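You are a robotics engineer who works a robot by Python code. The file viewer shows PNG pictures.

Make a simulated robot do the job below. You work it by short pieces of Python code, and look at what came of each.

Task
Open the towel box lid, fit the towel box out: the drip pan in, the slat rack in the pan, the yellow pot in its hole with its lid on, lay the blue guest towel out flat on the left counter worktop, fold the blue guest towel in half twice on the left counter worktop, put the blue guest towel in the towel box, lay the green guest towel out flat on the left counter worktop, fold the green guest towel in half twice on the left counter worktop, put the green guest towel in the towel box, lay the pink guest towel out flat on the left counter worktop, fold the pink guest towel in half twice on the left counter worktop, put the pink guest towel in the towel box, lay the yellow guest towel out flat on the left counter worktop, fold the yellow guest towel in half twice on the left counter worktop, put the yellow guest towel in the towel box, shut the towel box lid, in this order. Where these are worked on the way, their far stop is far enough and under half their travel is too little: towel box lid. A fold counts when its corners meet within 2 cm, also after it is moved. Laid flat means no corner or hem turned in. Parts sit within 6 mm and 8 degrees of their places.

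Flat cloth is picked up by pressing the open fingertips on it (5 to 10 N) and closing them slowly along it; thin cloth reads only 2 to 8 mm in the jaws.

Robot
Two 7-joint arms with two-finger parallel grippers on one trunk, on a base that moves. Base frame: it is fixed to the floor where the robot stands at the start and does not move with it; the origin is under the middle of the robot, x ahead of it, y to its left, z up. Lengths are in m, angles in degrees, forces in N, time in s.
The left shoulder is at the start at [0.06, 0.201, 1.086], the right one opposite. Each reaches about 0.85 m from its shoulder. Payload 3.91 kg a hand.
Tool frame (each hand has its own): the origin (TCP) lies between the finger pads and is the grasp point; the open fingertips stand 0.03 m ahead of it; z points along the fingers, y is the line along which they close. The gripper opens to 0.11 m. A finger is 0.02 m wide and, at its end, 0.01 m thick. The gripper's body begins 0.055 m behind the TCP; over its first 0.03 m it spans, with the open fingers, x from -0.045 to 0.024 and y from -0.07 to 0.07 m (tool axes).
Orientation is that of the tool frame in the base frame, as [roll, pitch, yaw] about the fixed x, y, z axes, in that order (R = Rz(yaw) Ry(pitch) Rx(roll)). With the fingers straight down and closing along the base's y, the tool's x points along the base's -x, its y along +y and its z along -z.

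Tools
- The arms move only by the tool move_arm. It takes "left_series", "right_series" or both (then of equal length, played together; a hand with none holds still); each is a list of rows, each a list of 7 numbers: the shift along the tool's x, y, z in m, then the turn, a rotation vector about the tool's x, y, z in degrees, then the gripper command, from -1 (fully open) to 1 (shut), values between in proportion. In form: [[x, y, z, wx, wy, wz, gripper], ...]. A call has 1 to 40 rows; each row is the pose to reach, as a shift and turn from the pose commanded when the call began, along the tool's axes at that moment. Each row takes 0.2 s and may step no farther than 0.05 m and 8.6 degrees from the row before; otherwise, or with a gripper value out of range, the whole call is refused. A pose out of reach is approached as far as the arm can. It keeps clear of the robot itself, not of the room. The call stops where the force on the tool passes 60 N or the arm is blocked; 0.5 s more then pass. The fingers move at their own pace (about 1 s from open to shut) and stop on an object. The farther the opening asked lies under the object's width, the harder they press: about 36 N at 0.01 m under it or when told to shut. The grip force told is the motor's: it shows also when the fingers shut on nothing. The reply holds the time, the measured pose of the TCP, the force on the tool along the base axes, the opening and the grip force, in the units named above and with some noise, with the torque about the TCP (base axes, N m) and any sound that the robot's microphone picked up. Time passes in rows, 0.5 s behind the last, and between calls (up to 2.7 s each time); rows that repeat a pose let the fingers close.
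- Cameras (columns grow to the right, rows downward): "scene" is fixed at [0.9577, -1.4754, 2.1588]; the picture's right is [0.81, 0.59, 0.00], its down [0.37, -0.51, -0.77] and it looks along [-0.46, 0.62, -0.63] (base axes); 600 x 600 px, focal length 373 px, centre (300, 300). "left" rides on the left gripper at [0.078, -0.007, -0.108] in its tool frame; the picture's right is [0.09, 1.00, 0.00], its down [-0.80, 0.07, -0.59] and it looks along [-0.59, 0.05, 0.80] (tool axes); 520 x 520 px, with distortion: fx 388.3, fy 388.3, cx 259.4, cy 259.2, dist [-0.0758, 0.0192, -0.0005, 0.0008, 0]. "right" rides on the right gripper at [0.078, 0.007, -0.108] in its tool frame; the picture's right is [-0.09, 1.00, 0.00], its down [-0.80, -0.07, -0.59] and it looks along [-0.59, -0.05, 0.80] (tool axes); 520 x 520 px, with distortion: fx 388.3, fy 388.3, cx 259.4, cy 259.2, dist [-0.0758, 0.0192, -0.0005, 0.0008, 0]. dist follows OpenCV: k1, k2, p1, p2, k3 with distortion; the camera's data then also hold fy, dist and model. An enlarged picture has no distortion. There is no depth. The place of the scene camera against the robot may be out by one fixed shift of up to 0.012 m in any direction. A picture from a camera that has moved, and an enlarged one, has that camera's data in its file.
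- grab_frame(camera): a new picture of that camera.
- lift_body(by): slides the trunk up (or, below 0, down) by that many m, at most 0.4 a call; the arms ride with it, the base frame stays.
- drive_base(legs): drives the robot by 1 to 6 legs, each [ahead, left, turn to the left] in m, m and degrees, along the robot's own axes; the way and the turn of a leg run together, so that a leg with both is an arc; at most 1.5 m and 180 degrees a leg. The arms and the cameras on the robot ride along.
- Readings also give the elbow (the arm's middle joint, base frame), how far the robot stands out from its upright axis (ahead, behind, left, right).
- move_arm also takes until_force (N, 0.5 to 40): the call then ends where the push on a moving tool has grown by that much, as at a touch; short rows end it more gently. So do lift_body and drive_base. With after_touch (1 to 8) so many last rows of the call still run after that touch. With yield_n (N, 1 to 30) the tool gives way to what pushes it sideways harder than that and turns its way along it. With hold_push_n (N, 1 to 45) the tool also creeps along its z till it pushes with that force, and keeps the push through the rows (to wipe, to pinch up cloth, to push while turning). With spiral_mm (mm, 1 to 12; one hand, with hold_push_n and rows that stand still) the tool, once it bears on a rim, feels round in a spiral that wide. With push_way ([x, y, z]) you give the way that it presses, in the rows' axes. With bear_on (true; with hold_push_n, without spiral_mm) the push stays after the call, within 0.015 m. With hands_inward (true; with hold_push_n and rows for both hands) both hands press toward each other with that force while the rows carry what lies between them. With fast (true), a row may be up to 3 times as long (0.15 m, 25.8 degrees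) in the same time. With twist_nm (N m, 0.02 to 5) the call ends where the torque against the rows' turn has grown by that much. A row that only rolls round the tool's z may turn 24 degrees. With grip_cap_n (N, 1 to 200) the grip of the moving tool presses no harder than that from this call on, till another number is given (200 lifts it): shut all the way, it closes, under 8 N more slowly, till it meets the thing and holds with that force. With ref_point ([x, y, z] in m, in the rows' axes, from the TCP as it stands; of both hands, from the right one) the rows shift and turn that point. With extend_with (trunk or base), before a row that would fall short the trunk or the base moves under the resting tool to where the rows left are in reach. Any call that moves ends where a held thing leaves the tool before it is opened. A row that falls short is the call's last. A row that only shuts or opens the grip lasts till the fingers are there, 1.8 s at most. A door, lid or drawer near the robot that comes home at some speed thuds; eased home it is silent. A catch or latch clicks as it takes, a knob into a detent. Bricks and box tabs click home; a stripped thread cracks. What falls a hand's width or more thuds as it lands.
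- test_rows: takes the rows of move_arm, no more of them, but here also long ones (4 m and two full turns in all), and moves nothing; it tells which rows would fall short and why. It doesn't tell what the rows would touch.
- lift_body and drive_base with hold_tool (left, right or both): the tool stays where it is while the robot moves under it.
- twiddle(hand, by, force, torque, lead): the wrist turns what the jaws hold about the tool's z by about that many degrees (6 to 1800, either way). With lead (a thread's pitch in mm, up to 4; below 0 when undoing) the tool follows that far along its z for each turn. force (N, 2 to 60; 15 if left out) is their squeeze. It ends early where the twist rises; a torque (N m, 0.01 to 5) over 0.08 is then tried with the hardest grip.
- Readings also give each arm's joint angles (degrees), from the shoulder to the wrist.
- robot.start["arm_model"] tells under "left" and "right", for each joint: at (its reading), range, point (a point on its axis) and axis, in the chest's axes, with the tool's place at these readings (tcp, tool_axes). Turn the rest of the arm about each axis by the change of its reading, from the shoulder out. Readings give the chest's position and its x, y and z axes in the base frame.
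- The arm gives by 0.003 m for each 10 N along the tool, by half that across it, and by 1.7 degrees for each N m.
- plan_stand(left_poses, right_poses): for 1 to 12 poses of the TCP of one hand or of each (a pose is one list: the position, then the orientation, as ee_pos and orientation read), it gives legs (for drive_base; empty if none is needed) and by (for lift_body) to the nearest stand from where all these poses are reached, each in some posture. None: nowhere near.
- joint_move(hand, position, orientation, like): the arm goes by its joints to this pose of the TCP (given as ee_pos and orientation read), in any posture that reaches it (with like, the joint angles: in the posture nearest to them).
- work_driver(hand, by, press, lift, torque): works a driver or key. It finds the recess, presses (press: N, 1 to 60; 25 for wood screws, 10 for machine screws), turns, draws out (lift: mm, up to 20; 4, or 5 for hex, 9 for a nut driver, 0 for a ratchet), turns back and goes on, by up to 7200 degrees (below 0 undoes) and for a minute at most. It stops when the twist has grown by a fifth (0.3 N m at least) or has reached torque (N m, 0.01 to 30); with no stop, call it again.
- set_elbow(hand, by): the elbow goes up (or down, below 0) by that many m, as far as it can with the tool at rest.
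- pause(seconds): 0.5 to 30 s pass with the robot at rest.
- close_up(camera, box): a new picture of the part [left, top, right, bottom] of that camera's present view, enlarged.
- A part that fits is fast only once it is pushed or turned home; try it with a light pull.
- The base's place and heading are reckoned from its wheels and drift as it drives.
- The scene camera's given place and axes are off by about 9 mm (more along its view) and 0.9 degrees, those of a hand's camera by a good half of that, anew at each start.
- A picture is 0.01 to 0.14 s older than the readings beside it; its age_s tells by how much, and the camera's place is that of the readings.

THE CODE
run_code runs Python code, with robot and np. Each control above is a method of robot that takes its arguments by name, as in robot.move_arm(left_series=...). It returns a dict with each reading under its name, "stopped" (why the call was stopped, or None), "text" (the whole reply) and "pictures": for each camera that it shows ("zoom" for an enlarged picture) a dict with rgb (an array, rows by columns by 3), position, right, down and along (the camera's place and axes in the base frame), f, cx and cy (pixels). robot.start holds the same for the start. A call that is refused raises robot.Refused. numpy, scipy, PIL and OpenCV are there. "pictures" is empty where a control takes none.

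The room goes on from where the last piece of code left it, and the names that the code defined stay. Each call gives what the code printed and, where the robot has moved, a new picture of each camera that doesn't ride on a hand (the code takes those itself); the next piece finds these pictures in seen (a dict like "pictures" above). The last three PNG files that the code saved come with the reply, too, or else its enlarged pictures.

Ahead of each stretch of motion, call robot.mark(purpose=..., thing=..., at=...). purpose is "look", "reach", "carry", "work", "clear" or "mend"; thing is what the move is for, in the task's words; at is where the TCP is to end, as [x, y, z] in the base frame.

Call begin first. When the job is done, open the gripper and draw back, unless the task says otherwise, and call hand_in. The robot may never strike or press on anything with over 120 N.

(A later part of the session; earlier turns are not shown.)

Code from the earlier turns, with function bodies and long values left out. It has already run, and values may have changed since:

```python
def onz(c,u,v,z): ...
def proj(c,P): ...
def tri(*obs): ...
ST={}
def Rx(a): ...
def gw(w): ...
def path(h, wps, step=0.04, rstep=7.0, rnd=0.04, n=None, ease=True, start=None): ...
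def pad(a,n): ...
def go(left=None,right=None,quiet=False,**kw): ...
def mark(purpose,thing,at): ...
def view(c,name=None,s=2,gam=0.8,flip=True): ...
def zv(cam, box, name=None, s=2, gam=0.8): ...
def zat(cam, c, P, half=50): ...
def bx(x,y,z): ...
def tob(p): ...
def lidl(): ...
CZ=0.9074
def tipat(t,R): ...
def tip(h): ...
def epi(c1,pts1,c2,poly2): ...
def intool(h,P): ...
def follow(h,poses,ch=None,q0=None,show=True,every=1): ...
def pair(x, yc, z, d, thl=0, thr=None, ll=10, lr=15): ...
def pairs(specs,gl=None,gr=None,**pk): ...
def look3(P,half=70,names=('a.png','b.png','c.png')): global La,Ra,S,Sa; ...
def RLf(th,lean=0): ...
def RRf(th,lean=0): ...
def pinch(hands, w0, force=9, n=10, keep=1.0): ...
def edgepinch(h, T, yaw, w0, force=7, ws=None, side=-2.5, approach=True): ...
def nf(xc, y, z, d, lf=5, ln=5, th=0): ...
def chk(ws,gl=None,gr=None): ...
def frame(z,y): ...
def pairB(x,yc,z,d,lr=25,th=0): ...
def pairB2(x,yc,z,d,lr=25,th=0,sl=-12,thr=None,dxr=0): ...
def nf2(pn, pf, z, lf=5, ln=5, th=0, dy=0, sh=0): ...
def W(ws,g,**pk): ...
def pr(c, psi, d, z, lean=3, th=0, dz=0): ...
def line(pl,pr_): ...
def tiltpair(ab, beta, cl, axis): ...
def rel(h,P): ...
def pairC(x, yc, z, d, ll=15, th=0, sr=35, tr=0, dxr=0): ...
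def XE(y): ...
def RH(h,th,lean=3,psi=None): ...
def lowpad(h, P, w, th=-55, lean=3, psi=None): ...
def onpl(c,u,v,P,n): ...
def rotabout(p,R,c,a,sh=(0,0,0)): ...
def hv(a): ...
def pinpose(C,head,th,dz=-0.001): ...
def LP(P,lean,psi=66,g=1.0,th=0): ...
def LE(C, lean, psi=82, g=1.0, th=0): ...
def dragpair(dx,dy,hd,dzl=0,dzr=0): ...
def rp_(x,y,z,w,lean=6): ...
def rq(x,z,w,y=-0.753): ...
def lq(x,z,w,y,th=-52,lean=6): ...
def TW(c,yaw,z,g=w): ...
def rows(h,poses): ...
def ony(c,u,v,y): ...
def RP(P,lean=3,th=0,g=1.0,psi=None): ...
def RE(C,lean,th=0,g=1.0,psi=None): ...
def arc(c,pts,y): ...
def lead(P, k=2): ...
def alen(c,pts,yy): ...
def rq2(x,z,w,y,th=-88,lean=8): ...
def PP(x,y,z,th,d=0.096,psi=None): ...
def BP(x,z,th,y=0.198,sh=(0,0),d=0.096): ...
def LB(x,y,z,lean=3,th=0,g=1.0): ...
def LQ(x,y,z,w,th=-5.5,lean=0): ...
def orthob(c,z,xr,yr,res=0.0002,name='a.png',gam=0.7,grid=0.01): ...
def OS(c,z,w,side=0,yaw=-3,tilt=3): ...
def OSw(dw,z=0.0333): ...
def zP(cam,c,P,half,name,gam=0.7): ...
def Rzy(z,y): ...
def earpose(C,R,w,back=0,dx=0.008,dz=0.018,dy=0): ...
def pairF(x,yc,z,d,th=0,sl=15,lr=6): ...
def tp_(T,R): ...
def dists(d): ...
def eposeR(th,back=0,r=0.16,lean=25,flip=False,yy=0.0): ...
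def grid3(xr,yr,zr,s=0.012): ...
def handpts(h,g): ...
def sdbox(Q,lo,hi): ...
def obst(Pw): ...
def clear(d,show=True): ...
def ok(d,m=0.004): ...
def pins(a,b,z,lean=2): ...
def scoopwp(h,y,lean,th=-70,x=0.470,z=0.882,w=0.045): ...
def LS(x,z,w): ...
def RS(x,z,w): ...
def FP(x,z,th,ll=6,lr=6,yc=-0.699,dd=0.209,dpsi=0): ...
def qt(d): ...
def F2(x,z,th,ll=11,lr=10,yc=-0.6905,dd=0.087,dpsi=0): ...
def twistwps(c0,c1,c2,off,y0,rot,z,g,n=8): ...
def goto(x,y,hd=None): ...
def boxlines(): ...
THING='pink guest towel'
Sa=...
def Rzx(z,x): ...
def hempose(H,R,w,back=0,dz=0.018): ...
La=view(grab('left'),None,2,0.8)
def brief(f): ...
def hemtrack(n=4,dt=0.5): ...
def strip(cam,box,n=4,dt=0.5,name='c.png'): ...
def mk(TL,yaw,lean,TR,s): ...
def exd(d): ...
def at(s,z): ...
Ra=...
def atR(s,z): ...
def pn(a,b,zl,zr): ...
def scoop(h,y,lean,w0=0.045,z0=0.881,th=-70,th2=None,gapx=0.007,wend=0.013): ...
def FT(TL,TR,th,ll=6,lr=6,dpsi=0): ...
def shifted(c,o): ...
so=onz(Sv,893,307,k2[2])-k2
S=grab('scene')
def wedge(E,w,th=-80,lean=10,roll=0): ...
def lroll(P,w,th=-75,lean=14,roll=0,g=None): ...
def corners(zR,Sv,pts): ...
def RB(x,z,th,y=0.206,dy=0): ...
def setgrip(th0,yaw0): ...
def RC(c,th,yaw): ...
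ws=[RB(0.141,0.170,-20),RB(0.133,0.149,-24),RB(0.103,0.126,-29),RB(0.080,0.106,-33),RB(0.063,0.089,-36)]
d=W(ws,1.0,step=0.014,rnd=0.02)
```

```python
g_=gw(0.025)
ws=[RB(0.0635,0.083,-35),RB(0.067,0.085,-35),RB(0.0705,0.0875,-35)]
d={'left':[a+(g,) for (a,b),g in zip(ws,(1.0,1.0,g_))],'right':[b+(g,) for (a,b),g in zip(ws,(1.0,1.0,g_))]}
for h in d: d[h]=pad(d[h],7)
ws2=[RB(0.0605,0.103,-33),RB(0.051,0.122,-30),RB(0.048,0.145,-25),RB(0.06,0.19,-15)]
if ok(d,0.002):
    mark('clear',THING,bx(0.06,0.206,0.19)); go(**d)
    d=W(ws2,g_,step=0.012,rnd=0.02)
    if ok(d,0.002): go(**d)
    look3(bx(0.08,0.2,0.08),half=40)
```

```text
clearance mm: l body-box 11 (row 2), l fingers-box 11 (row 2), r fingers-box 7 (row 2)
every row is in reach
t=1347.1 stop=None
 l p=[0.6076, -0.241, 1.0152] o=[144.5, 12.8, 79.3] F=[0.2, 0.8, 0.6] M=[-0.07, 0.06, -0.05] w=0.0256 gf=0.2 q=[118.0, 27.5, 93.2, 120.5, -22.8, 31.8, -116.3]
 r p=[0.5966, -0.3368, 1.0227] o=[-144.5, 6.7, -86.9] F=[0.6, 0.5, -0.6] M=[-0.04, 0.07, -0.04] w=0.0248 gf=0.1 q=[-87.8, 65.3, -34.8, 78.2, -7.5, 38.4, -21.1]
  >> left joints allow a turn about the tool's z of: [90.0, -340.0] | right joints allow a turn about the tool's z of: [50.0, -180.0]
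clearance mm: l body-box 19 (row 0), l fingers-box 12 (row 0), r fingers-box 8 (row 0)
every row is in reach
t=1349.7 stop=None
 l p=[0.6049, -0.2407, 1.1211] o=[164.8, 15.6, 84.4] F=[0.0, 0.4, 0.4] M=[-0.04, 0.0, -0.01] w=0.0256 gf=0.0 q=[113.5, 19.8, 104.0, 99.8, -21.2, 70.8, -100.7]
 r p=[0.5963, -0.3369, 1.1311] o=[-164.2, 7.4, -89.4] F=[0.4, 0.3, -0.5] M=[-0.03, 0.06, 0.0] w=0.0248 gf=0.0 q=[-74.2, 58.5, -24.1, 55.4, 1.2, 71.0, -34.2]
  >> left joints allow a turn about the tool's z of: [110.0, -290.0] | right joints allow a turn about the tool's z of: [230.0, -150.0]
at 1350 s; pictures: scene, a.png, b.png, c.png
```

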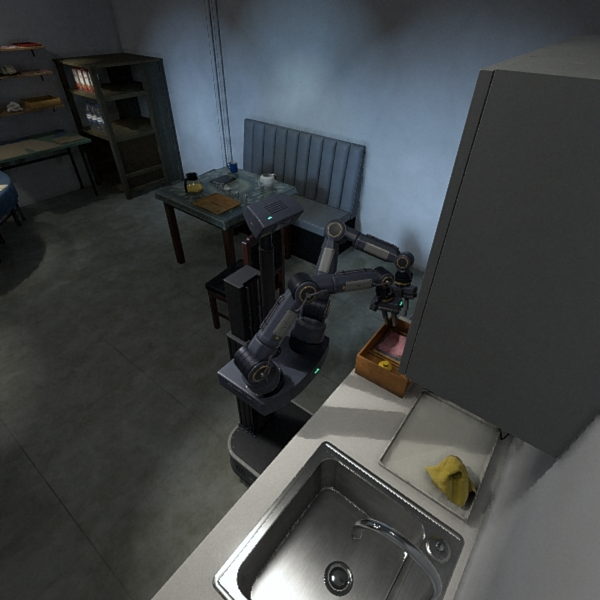

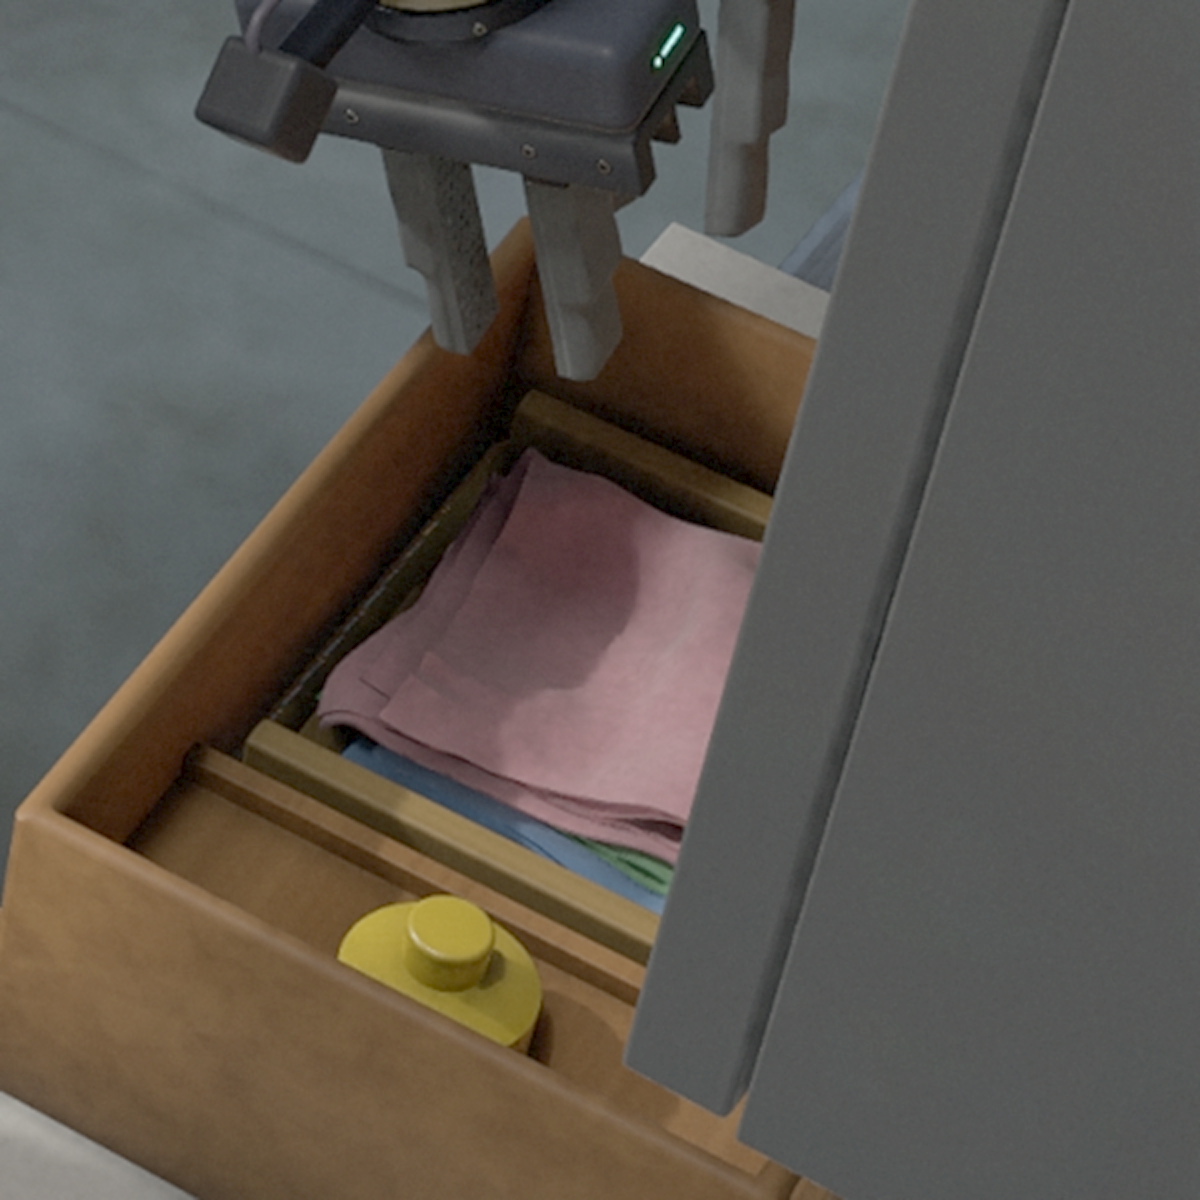

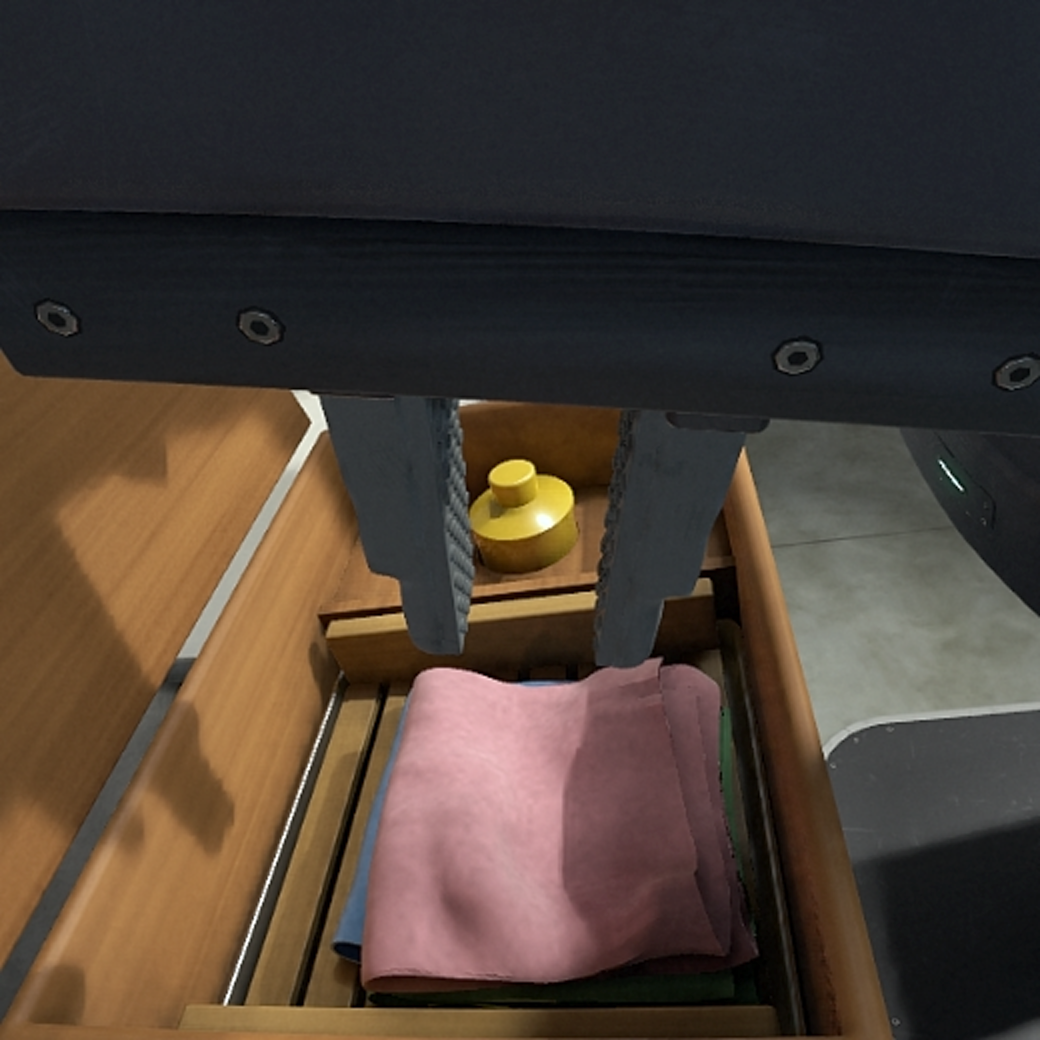

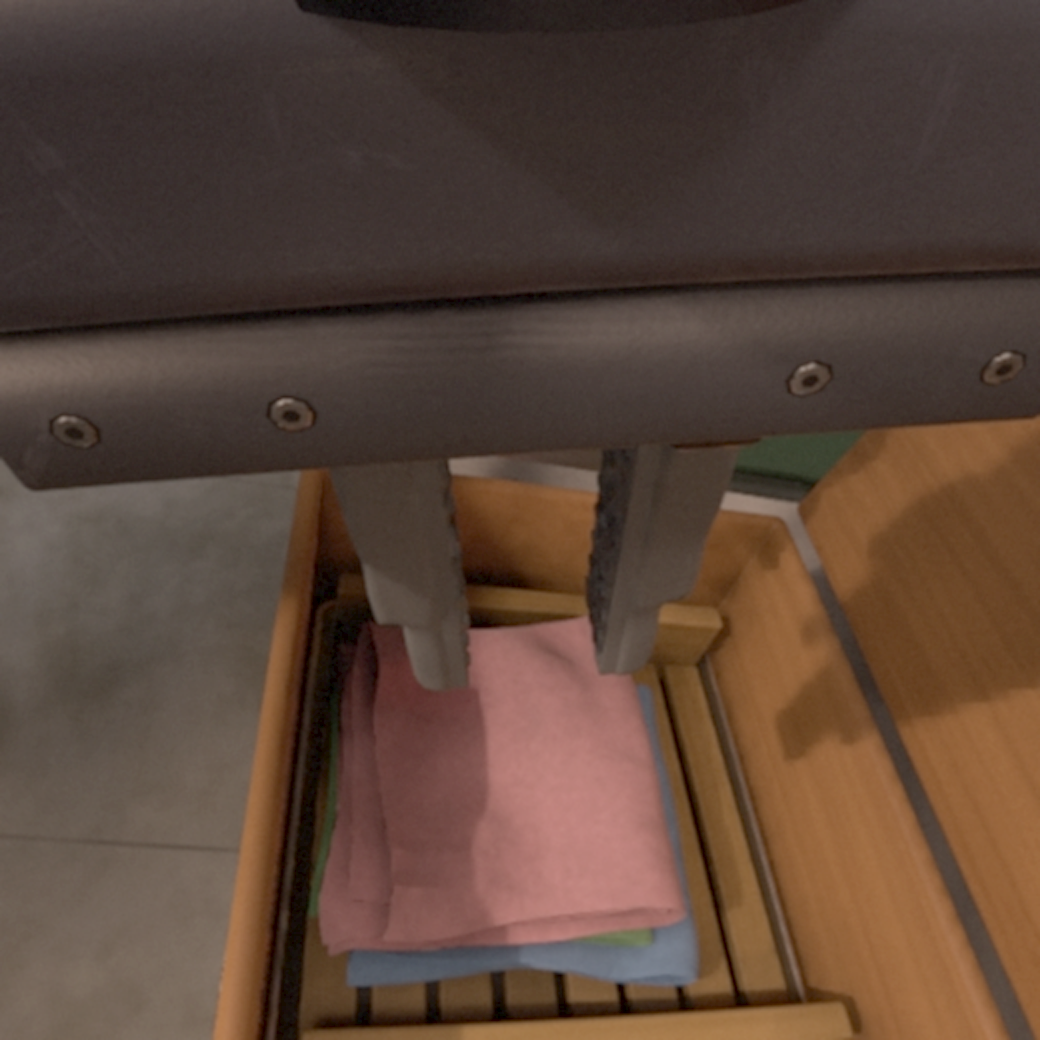

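```python
zS=zat('scene',S,bx(0.04,0.15,0.062),12); vS=view(zS,'a.png',2,0.6,flip=False)
zL=zv('left',[600,620,760,780],'b.png',2,0.6)
zR=zv('right',[290,830,450,990],'c.png',2,0.6)
```

```text
at 1350 s; pictures: a.png, b.png, c.png
```

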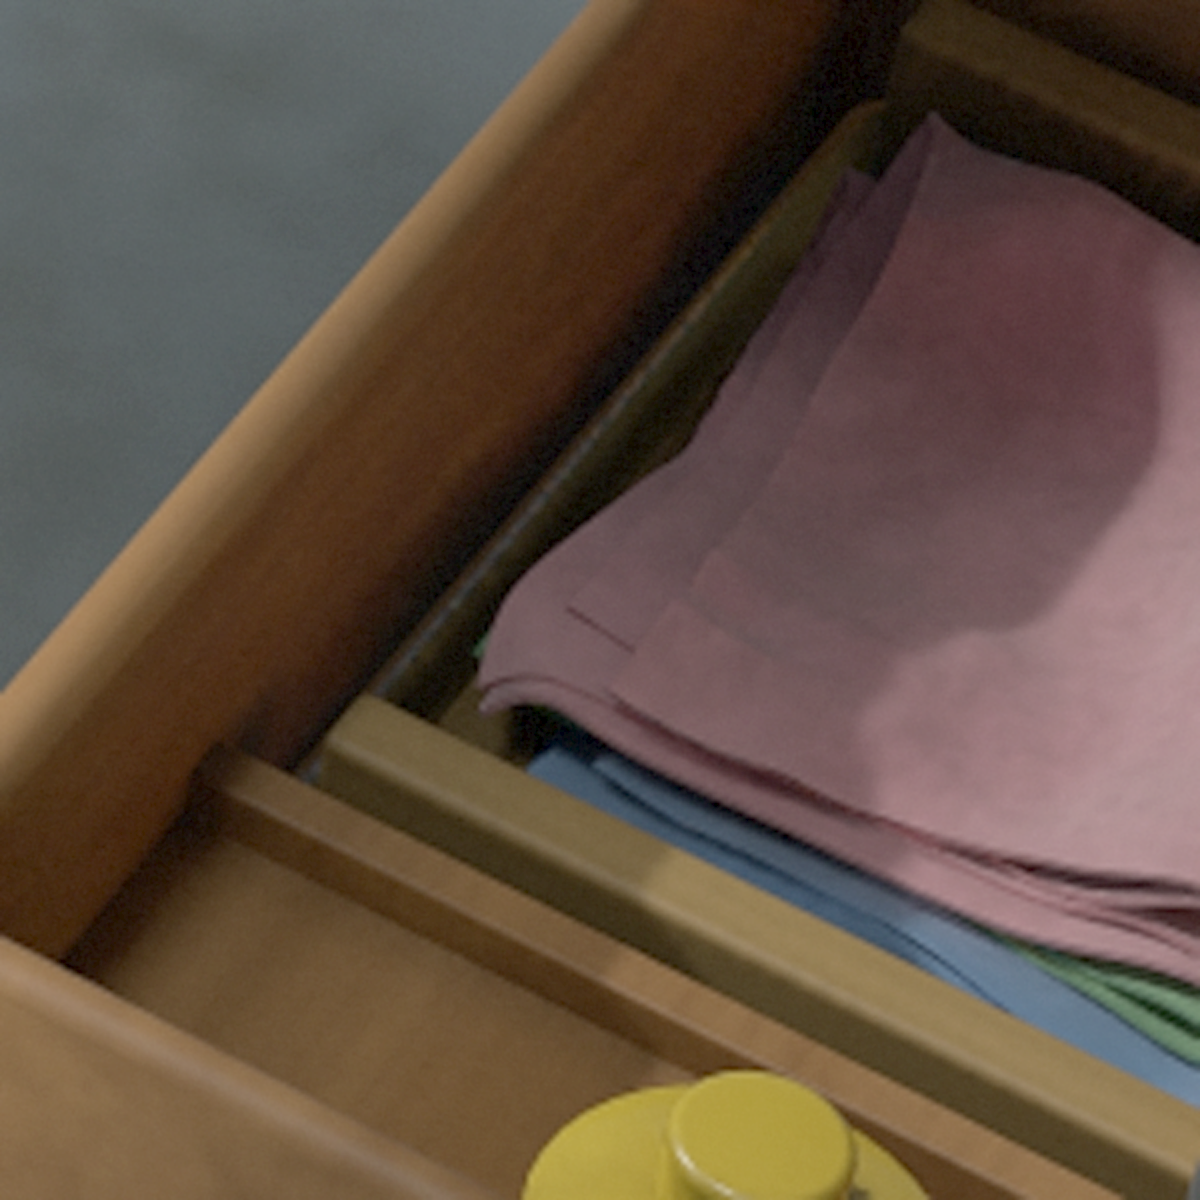

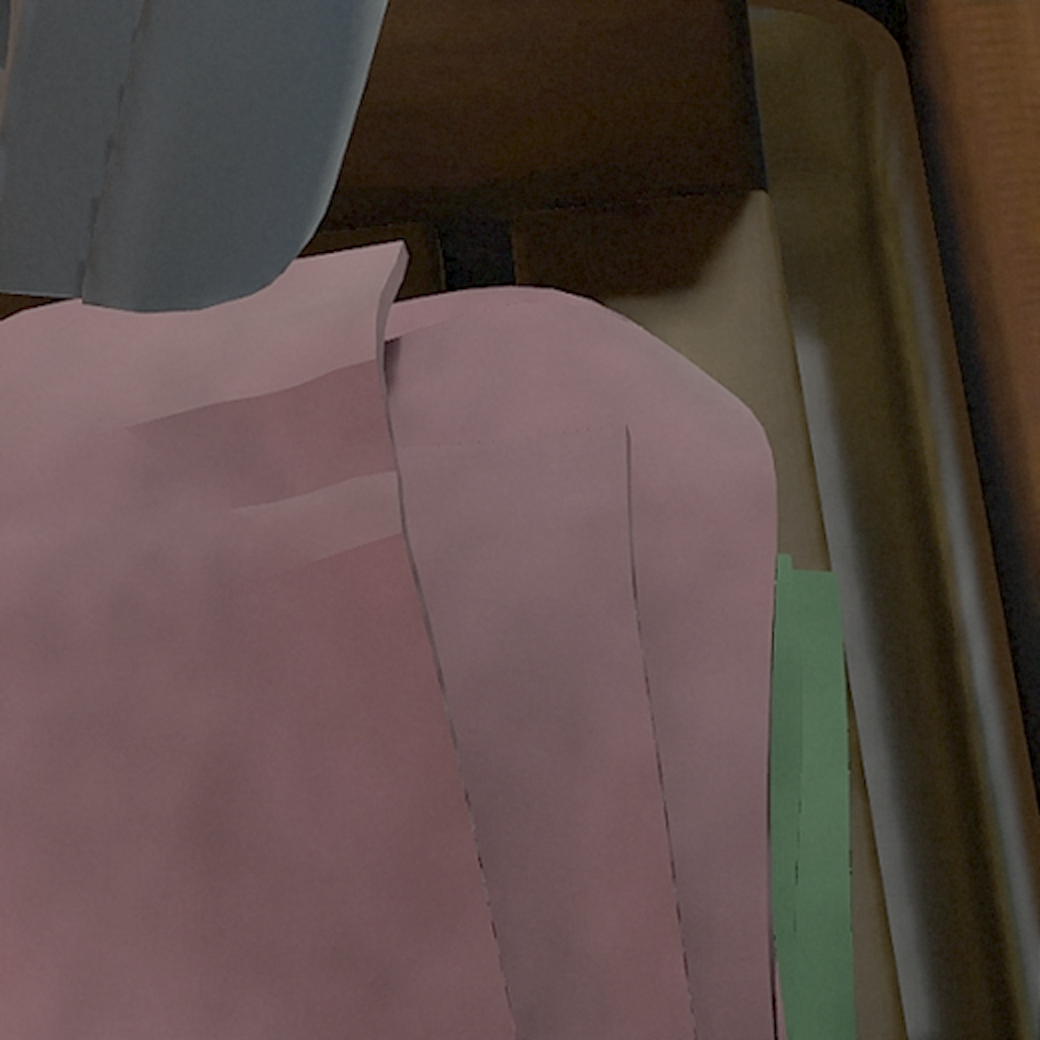

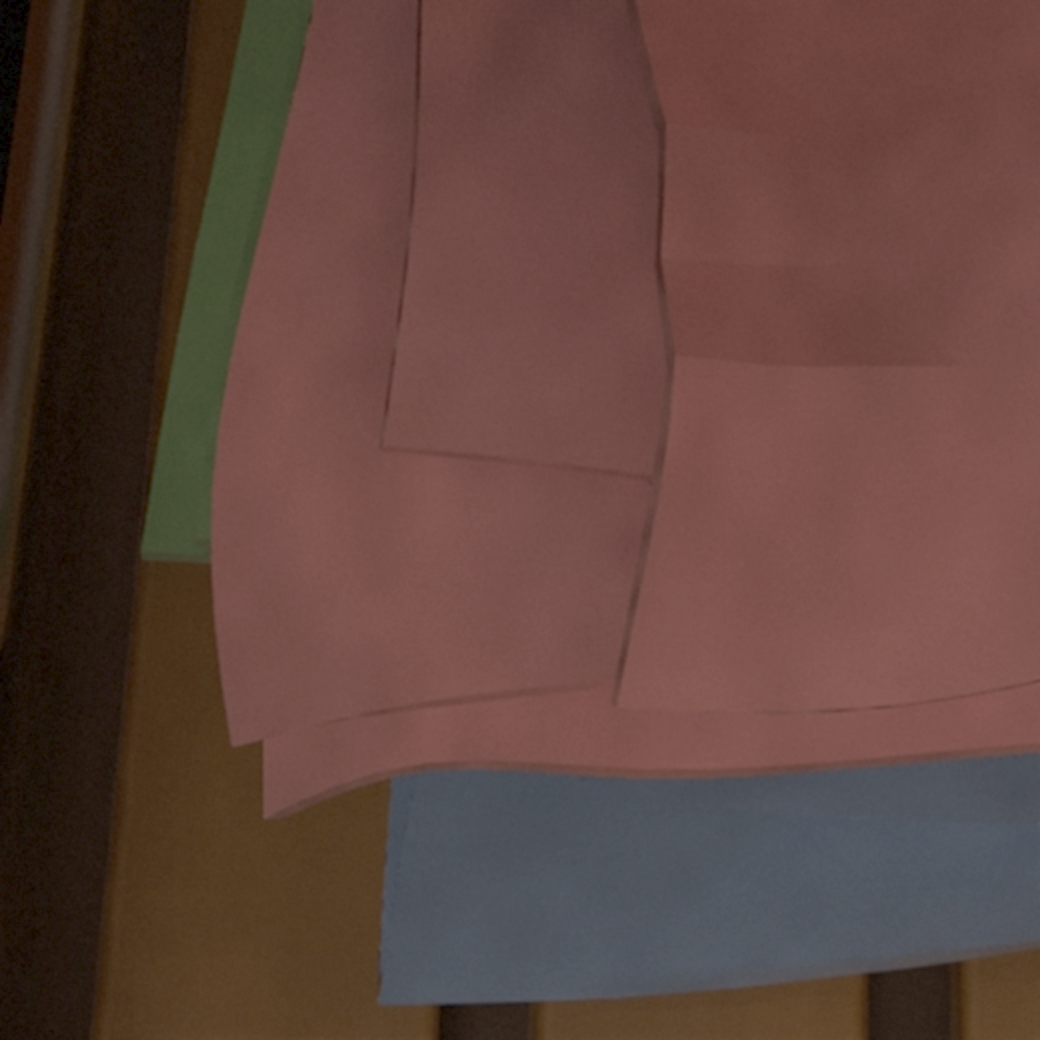

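```python
Cn=corners(zR,vS,(('bot',(266,818),(485,713)),('2nd',(232,745),(481,689)),('3rd',(383,448),(567,607)),('top',(617,705),(610,692))))
for k in Cn: print(k,tob(Cn[k]))
for k,l,r in (('3rd',(627,427),(383,448)),('top',(404,243),(617,705))): 
    a=tri((zL,*l),(zR,*r)); print(k,tob(a[0]),a[1])
print('green',tob(tri((zL,832,572),(zR,143,558))[0]))
```

```text
bot (array([ 0.5728, -0.3519,  0.9466]), [0.0039, 0.0039])
2nd (array([ 0.5706, -0.3487,  0.9472]), [0.0041, 0.0041])
3rd (array([ 0.5768, -0.3384,  0.9592]), [0.0043, 0.0043])
top (array([ 0.5892, -0.3519,  0.9618]), [0.0039, 0.0039])
bot 2nd [ 2.2 -3.3 -0.6] 4.0
bot 3rd [ -4.  -13.5 -12.6] 18.9
bot top [-16.4  -0.  -15.2] 22.4
2nd 3rd [ -6.2 -10.2 -12. ] 16.9
2nd top [-18.6   3.2 -14.6] 23.8
3rd top [-12.4  13.5  -2.6] 18.5
bot [0.0243 0.1441 0.0392]
2nd [0.0221 0.1473 0.0398]
3rd [0.0281 0.1577 0.0518]
top [0.0408 0.1444 0.0544]
3rd [0.0311 0.1587 0.0566] [0.0002, 0.0002]
top [0.0431 0.1452 0.06  ] [0.0002, 0.0002]
green [0.02   0.1585 0.0412]
at 1350 s; pictures: none, as the robot has not moved
```

```python
print(RP(bx(0.068,0.166,0.085),4,-10,1.0))
wr=[RP(bx(0.066,0.166,0.12),6,-12,gw(0.008)),RP(bx(0.072,0.165,0.075),4,-10,1.0),RP(bx(0.072,0.165,0.0525),4,-10,1.0),RP(bx(0.058,0.167,0.0525),4,-10,1.0)]
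P1=path('right',wr[:2],step=0.02,rnd=0.01)
d=dict(right=P1)
if ok(d,0.003):
    mark('mend',THING,wr[-1][0]); go(**d)
    d=dict(right=path('right',wr[2:],step=0.005,rnd=0.003))
    if ok(d,0.003): go(**d)
    look3(bx(0.05,0.16,0.06),half=18)
    zL=zv('left',[540,580,780,820],'b.png',2,0.6)
    zR=zv('right',[260,560,620,920],'c.png',2,0.6)
```

```text
(array([ 0.6115, -0.3327,  1.0219]), array([[-0.0271, -0.984 ,  0.1758],
       [-0.9973,  0.0387,  0.0629],
       [-0.0687, -0.1736, -0.9824]]), 1.0)
clearance mm: all over 25
every row is in reach
t=1351.8 stop=None
 r p=[0.615, -0.3345, 1.0119] o=[-170.0, 4.0, -91.7] F=[0.4, 0.8, -0.3] M=[-0.1, 0.07, -0.02] w=0.0000 gf=27.9 q=[-68.6, 68.6, -20.8, 57.1, 2.9, 64.3, -34.0]
  >> right joints allow a turn about the tool's z of: [230.0, -160.0]
clearance mm: r body-box 15 (row 5), r fingers-box 17 (row 5)
every row is in reach
t=1353.9 stop=None
 r p=[0.6007, -0.3326, 0.9896] o=[-170.0, 4.0, -91.7] F=[0.6, 0.5, -0.3] M=[-0.06, 0.1, -0.01] w=0.0000 gf=27.7 q=[-70.0, 69.0, -20.3, 61.0, 2.8, 60.3, -32.5]
  >> right joints allow a turn about the tool's z of: [230.0, -160.0]
at 1354 s; pictures: scene, a.png, b.png, c.png
```

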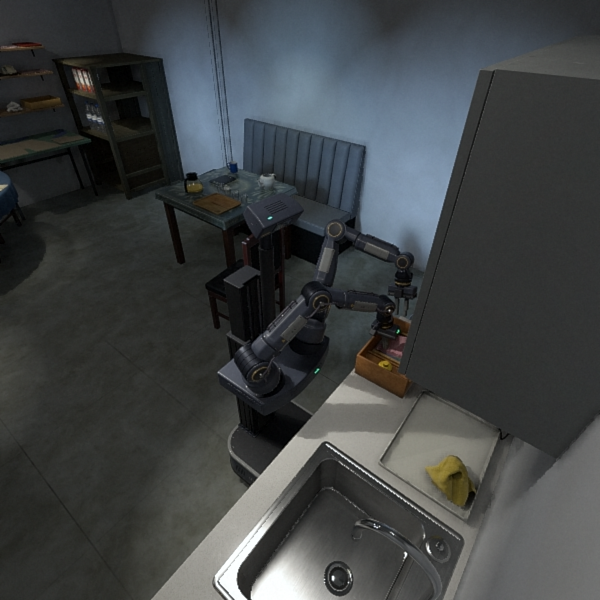

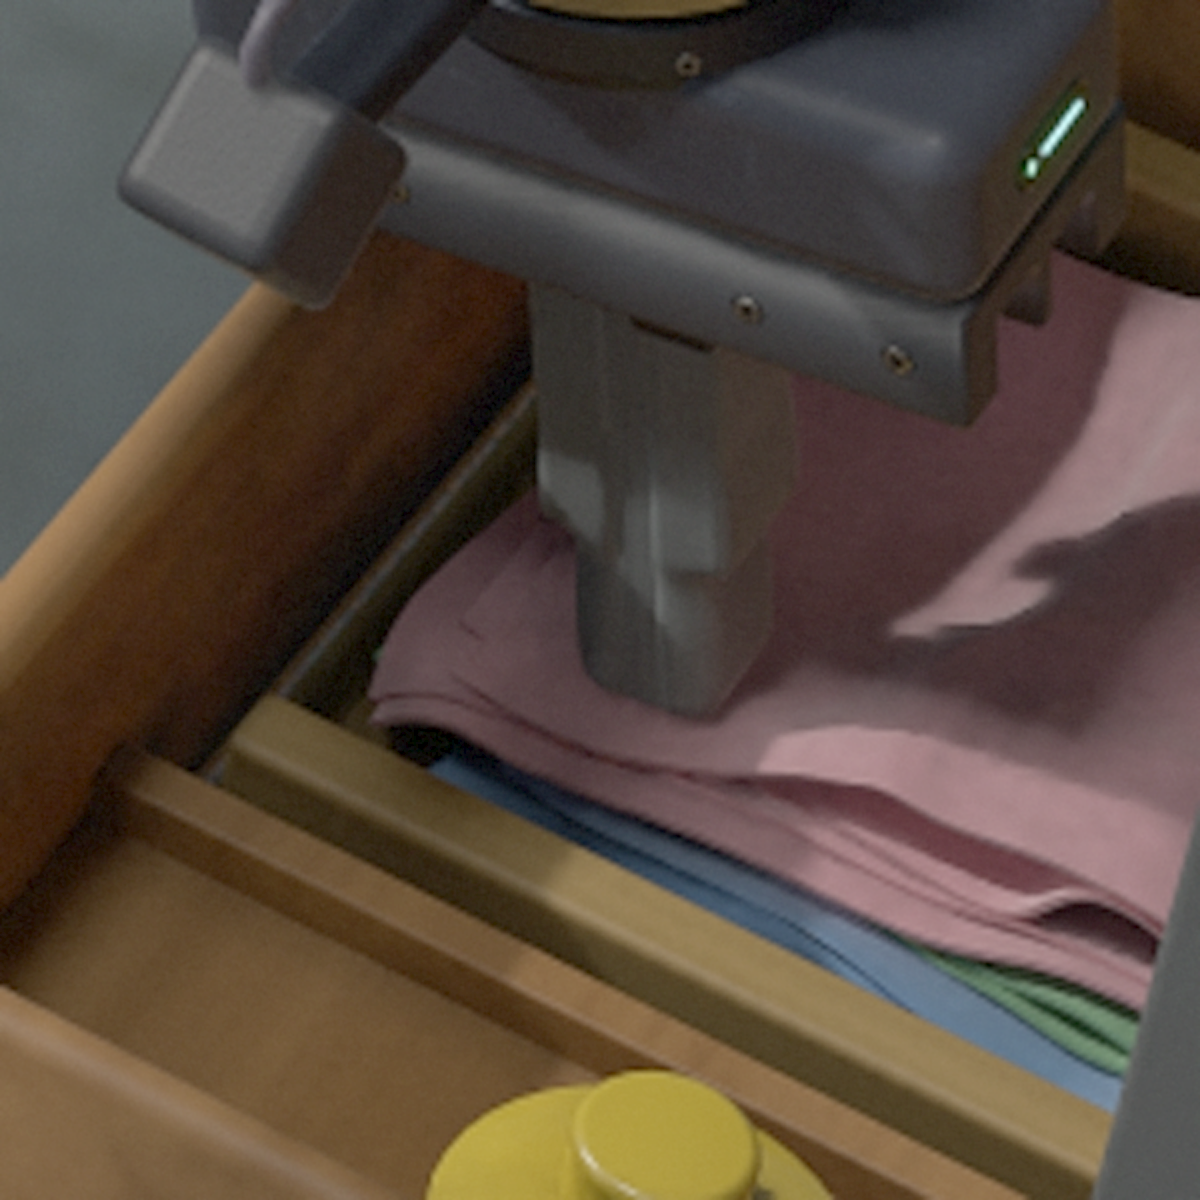

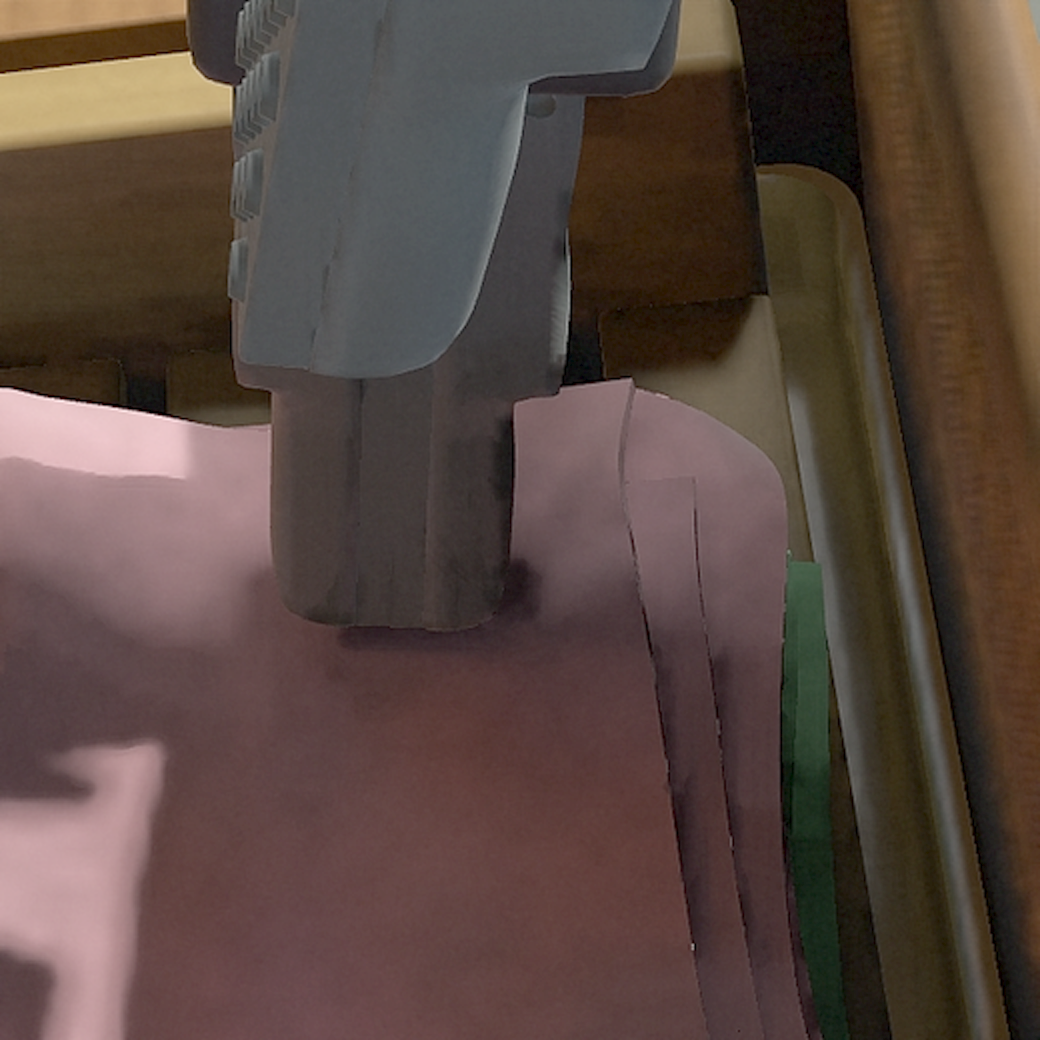

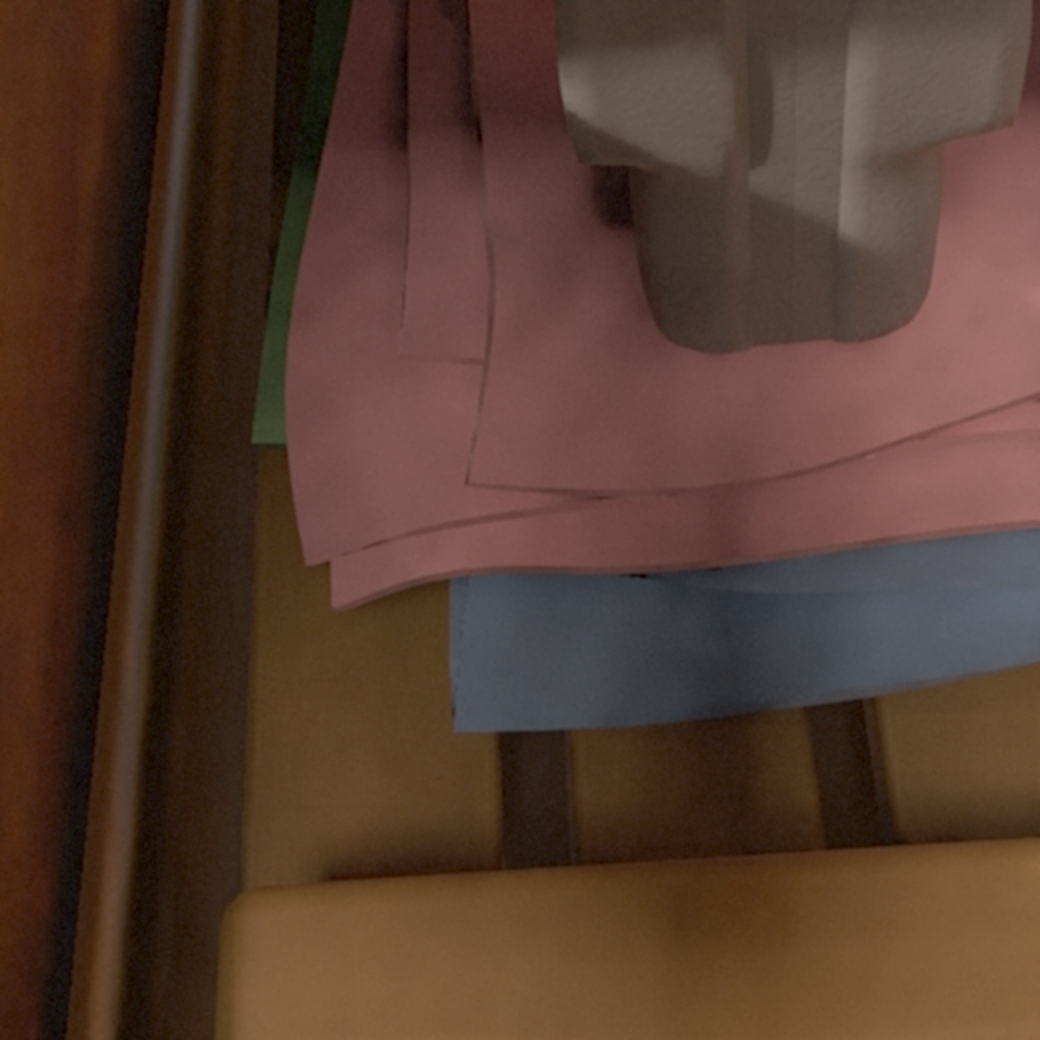

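```python
Cn=corners(zR,Sa,(('bot',(333,608),(370,720)),('2nd',(306,565),(368,694)),('3rd',(400,356),(458,618)),('top',(468,482),(452,672))))
for k in Cn: print(k,tob(Cn[k]))
for k,l,r in (('3rd',(694,478),(400,356)),('top',(632,380),(468,482))): 
    a=tri((zL,*l),(zR,*r)); print(k,tob(a[0]),a[1])
```

```text
bot (array([ 0.5707, -0.3534,  0.9457]), [0.0038, 0.0038])
2nd (array([ 0.5688, -0.3511,  0.9477]), [0.0038, 0.0038])
3rd (array([ 0.5757, -0.343 ,  0.9612]), [0.0035, 0.0035])
top (array([ 0.5796, -0.3521,  0.9606]), [0.0036, 0.0036])
bot 2nd [ 1.8 -2.3 -2. ] 3.6
bot 3rd [ -5.  -10.4 -15.5] 19.3
bot top [ -9.   -1.4 -14.9] 17.5
2nd 3rd [ -6.8  -8.1 -13.5] 17.1
2nd top [-10.8   1.  -12.9] 16.8
3rd top [-4.   9.1  0.6] 9.9
bot [0.0223 0.1426 0.0383]
2nd [0.0204 0.1449 0.0403]
3rd [0.0271 0.1531 0.0538]
top [0.0312 0.1441 0.0532]
3rd [0.0296 0.1574 0.0514] [0.0, 0.0]
top [0.0339 0.1469 0.0535] [0.0001, 0.0001]
at 1354 s; pictures: none, as the robot has not moved
```

```python
wr=[RP(bx(0.058,0.167,0.075),4,-10,1.0),RP(bx(0.058,0.160,0.17),6,-12,gw(0.04))]
d=dict(right=path('right',wr,step=0.018,rnd=0.004))
if ok(d,0.003):
    mark('clear',THING,wr[-1][0]); go(**d)
    look3(bx(0.05,0.16,0.06),half=18)
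    zL=zv('left',[600,620,760,780],'b.png',2,0.6)
    uv=proj(Ra,bx(0.03,0.15,0.047)); zR=zv('right',[uv[0]-80,uv[1]-80,uv[0]+80,uv[1]+80],'c.png',2,0.6)
```

```text
clearance mm: r fingers-box 24 (row 0)
every row is in reach
t=1356.3 stop=None
 r p=[0.5992, -0.3403, 1.1071] o=[-168.0, 5.6, -91.2] F=[0.4, 0.8, -0.4] M=[-0.11, 0.07, -0.02] w=0.0407 gf=0.0 q=[-71.9, 60.8, -22.5, 54.5, 2.2, 72.8, -33.7]
  >> right joints allow a turn about the tool's z of: [230.0, -150.0]
at 1356 s; pictures: scene, a.png, b.png, c.png
```

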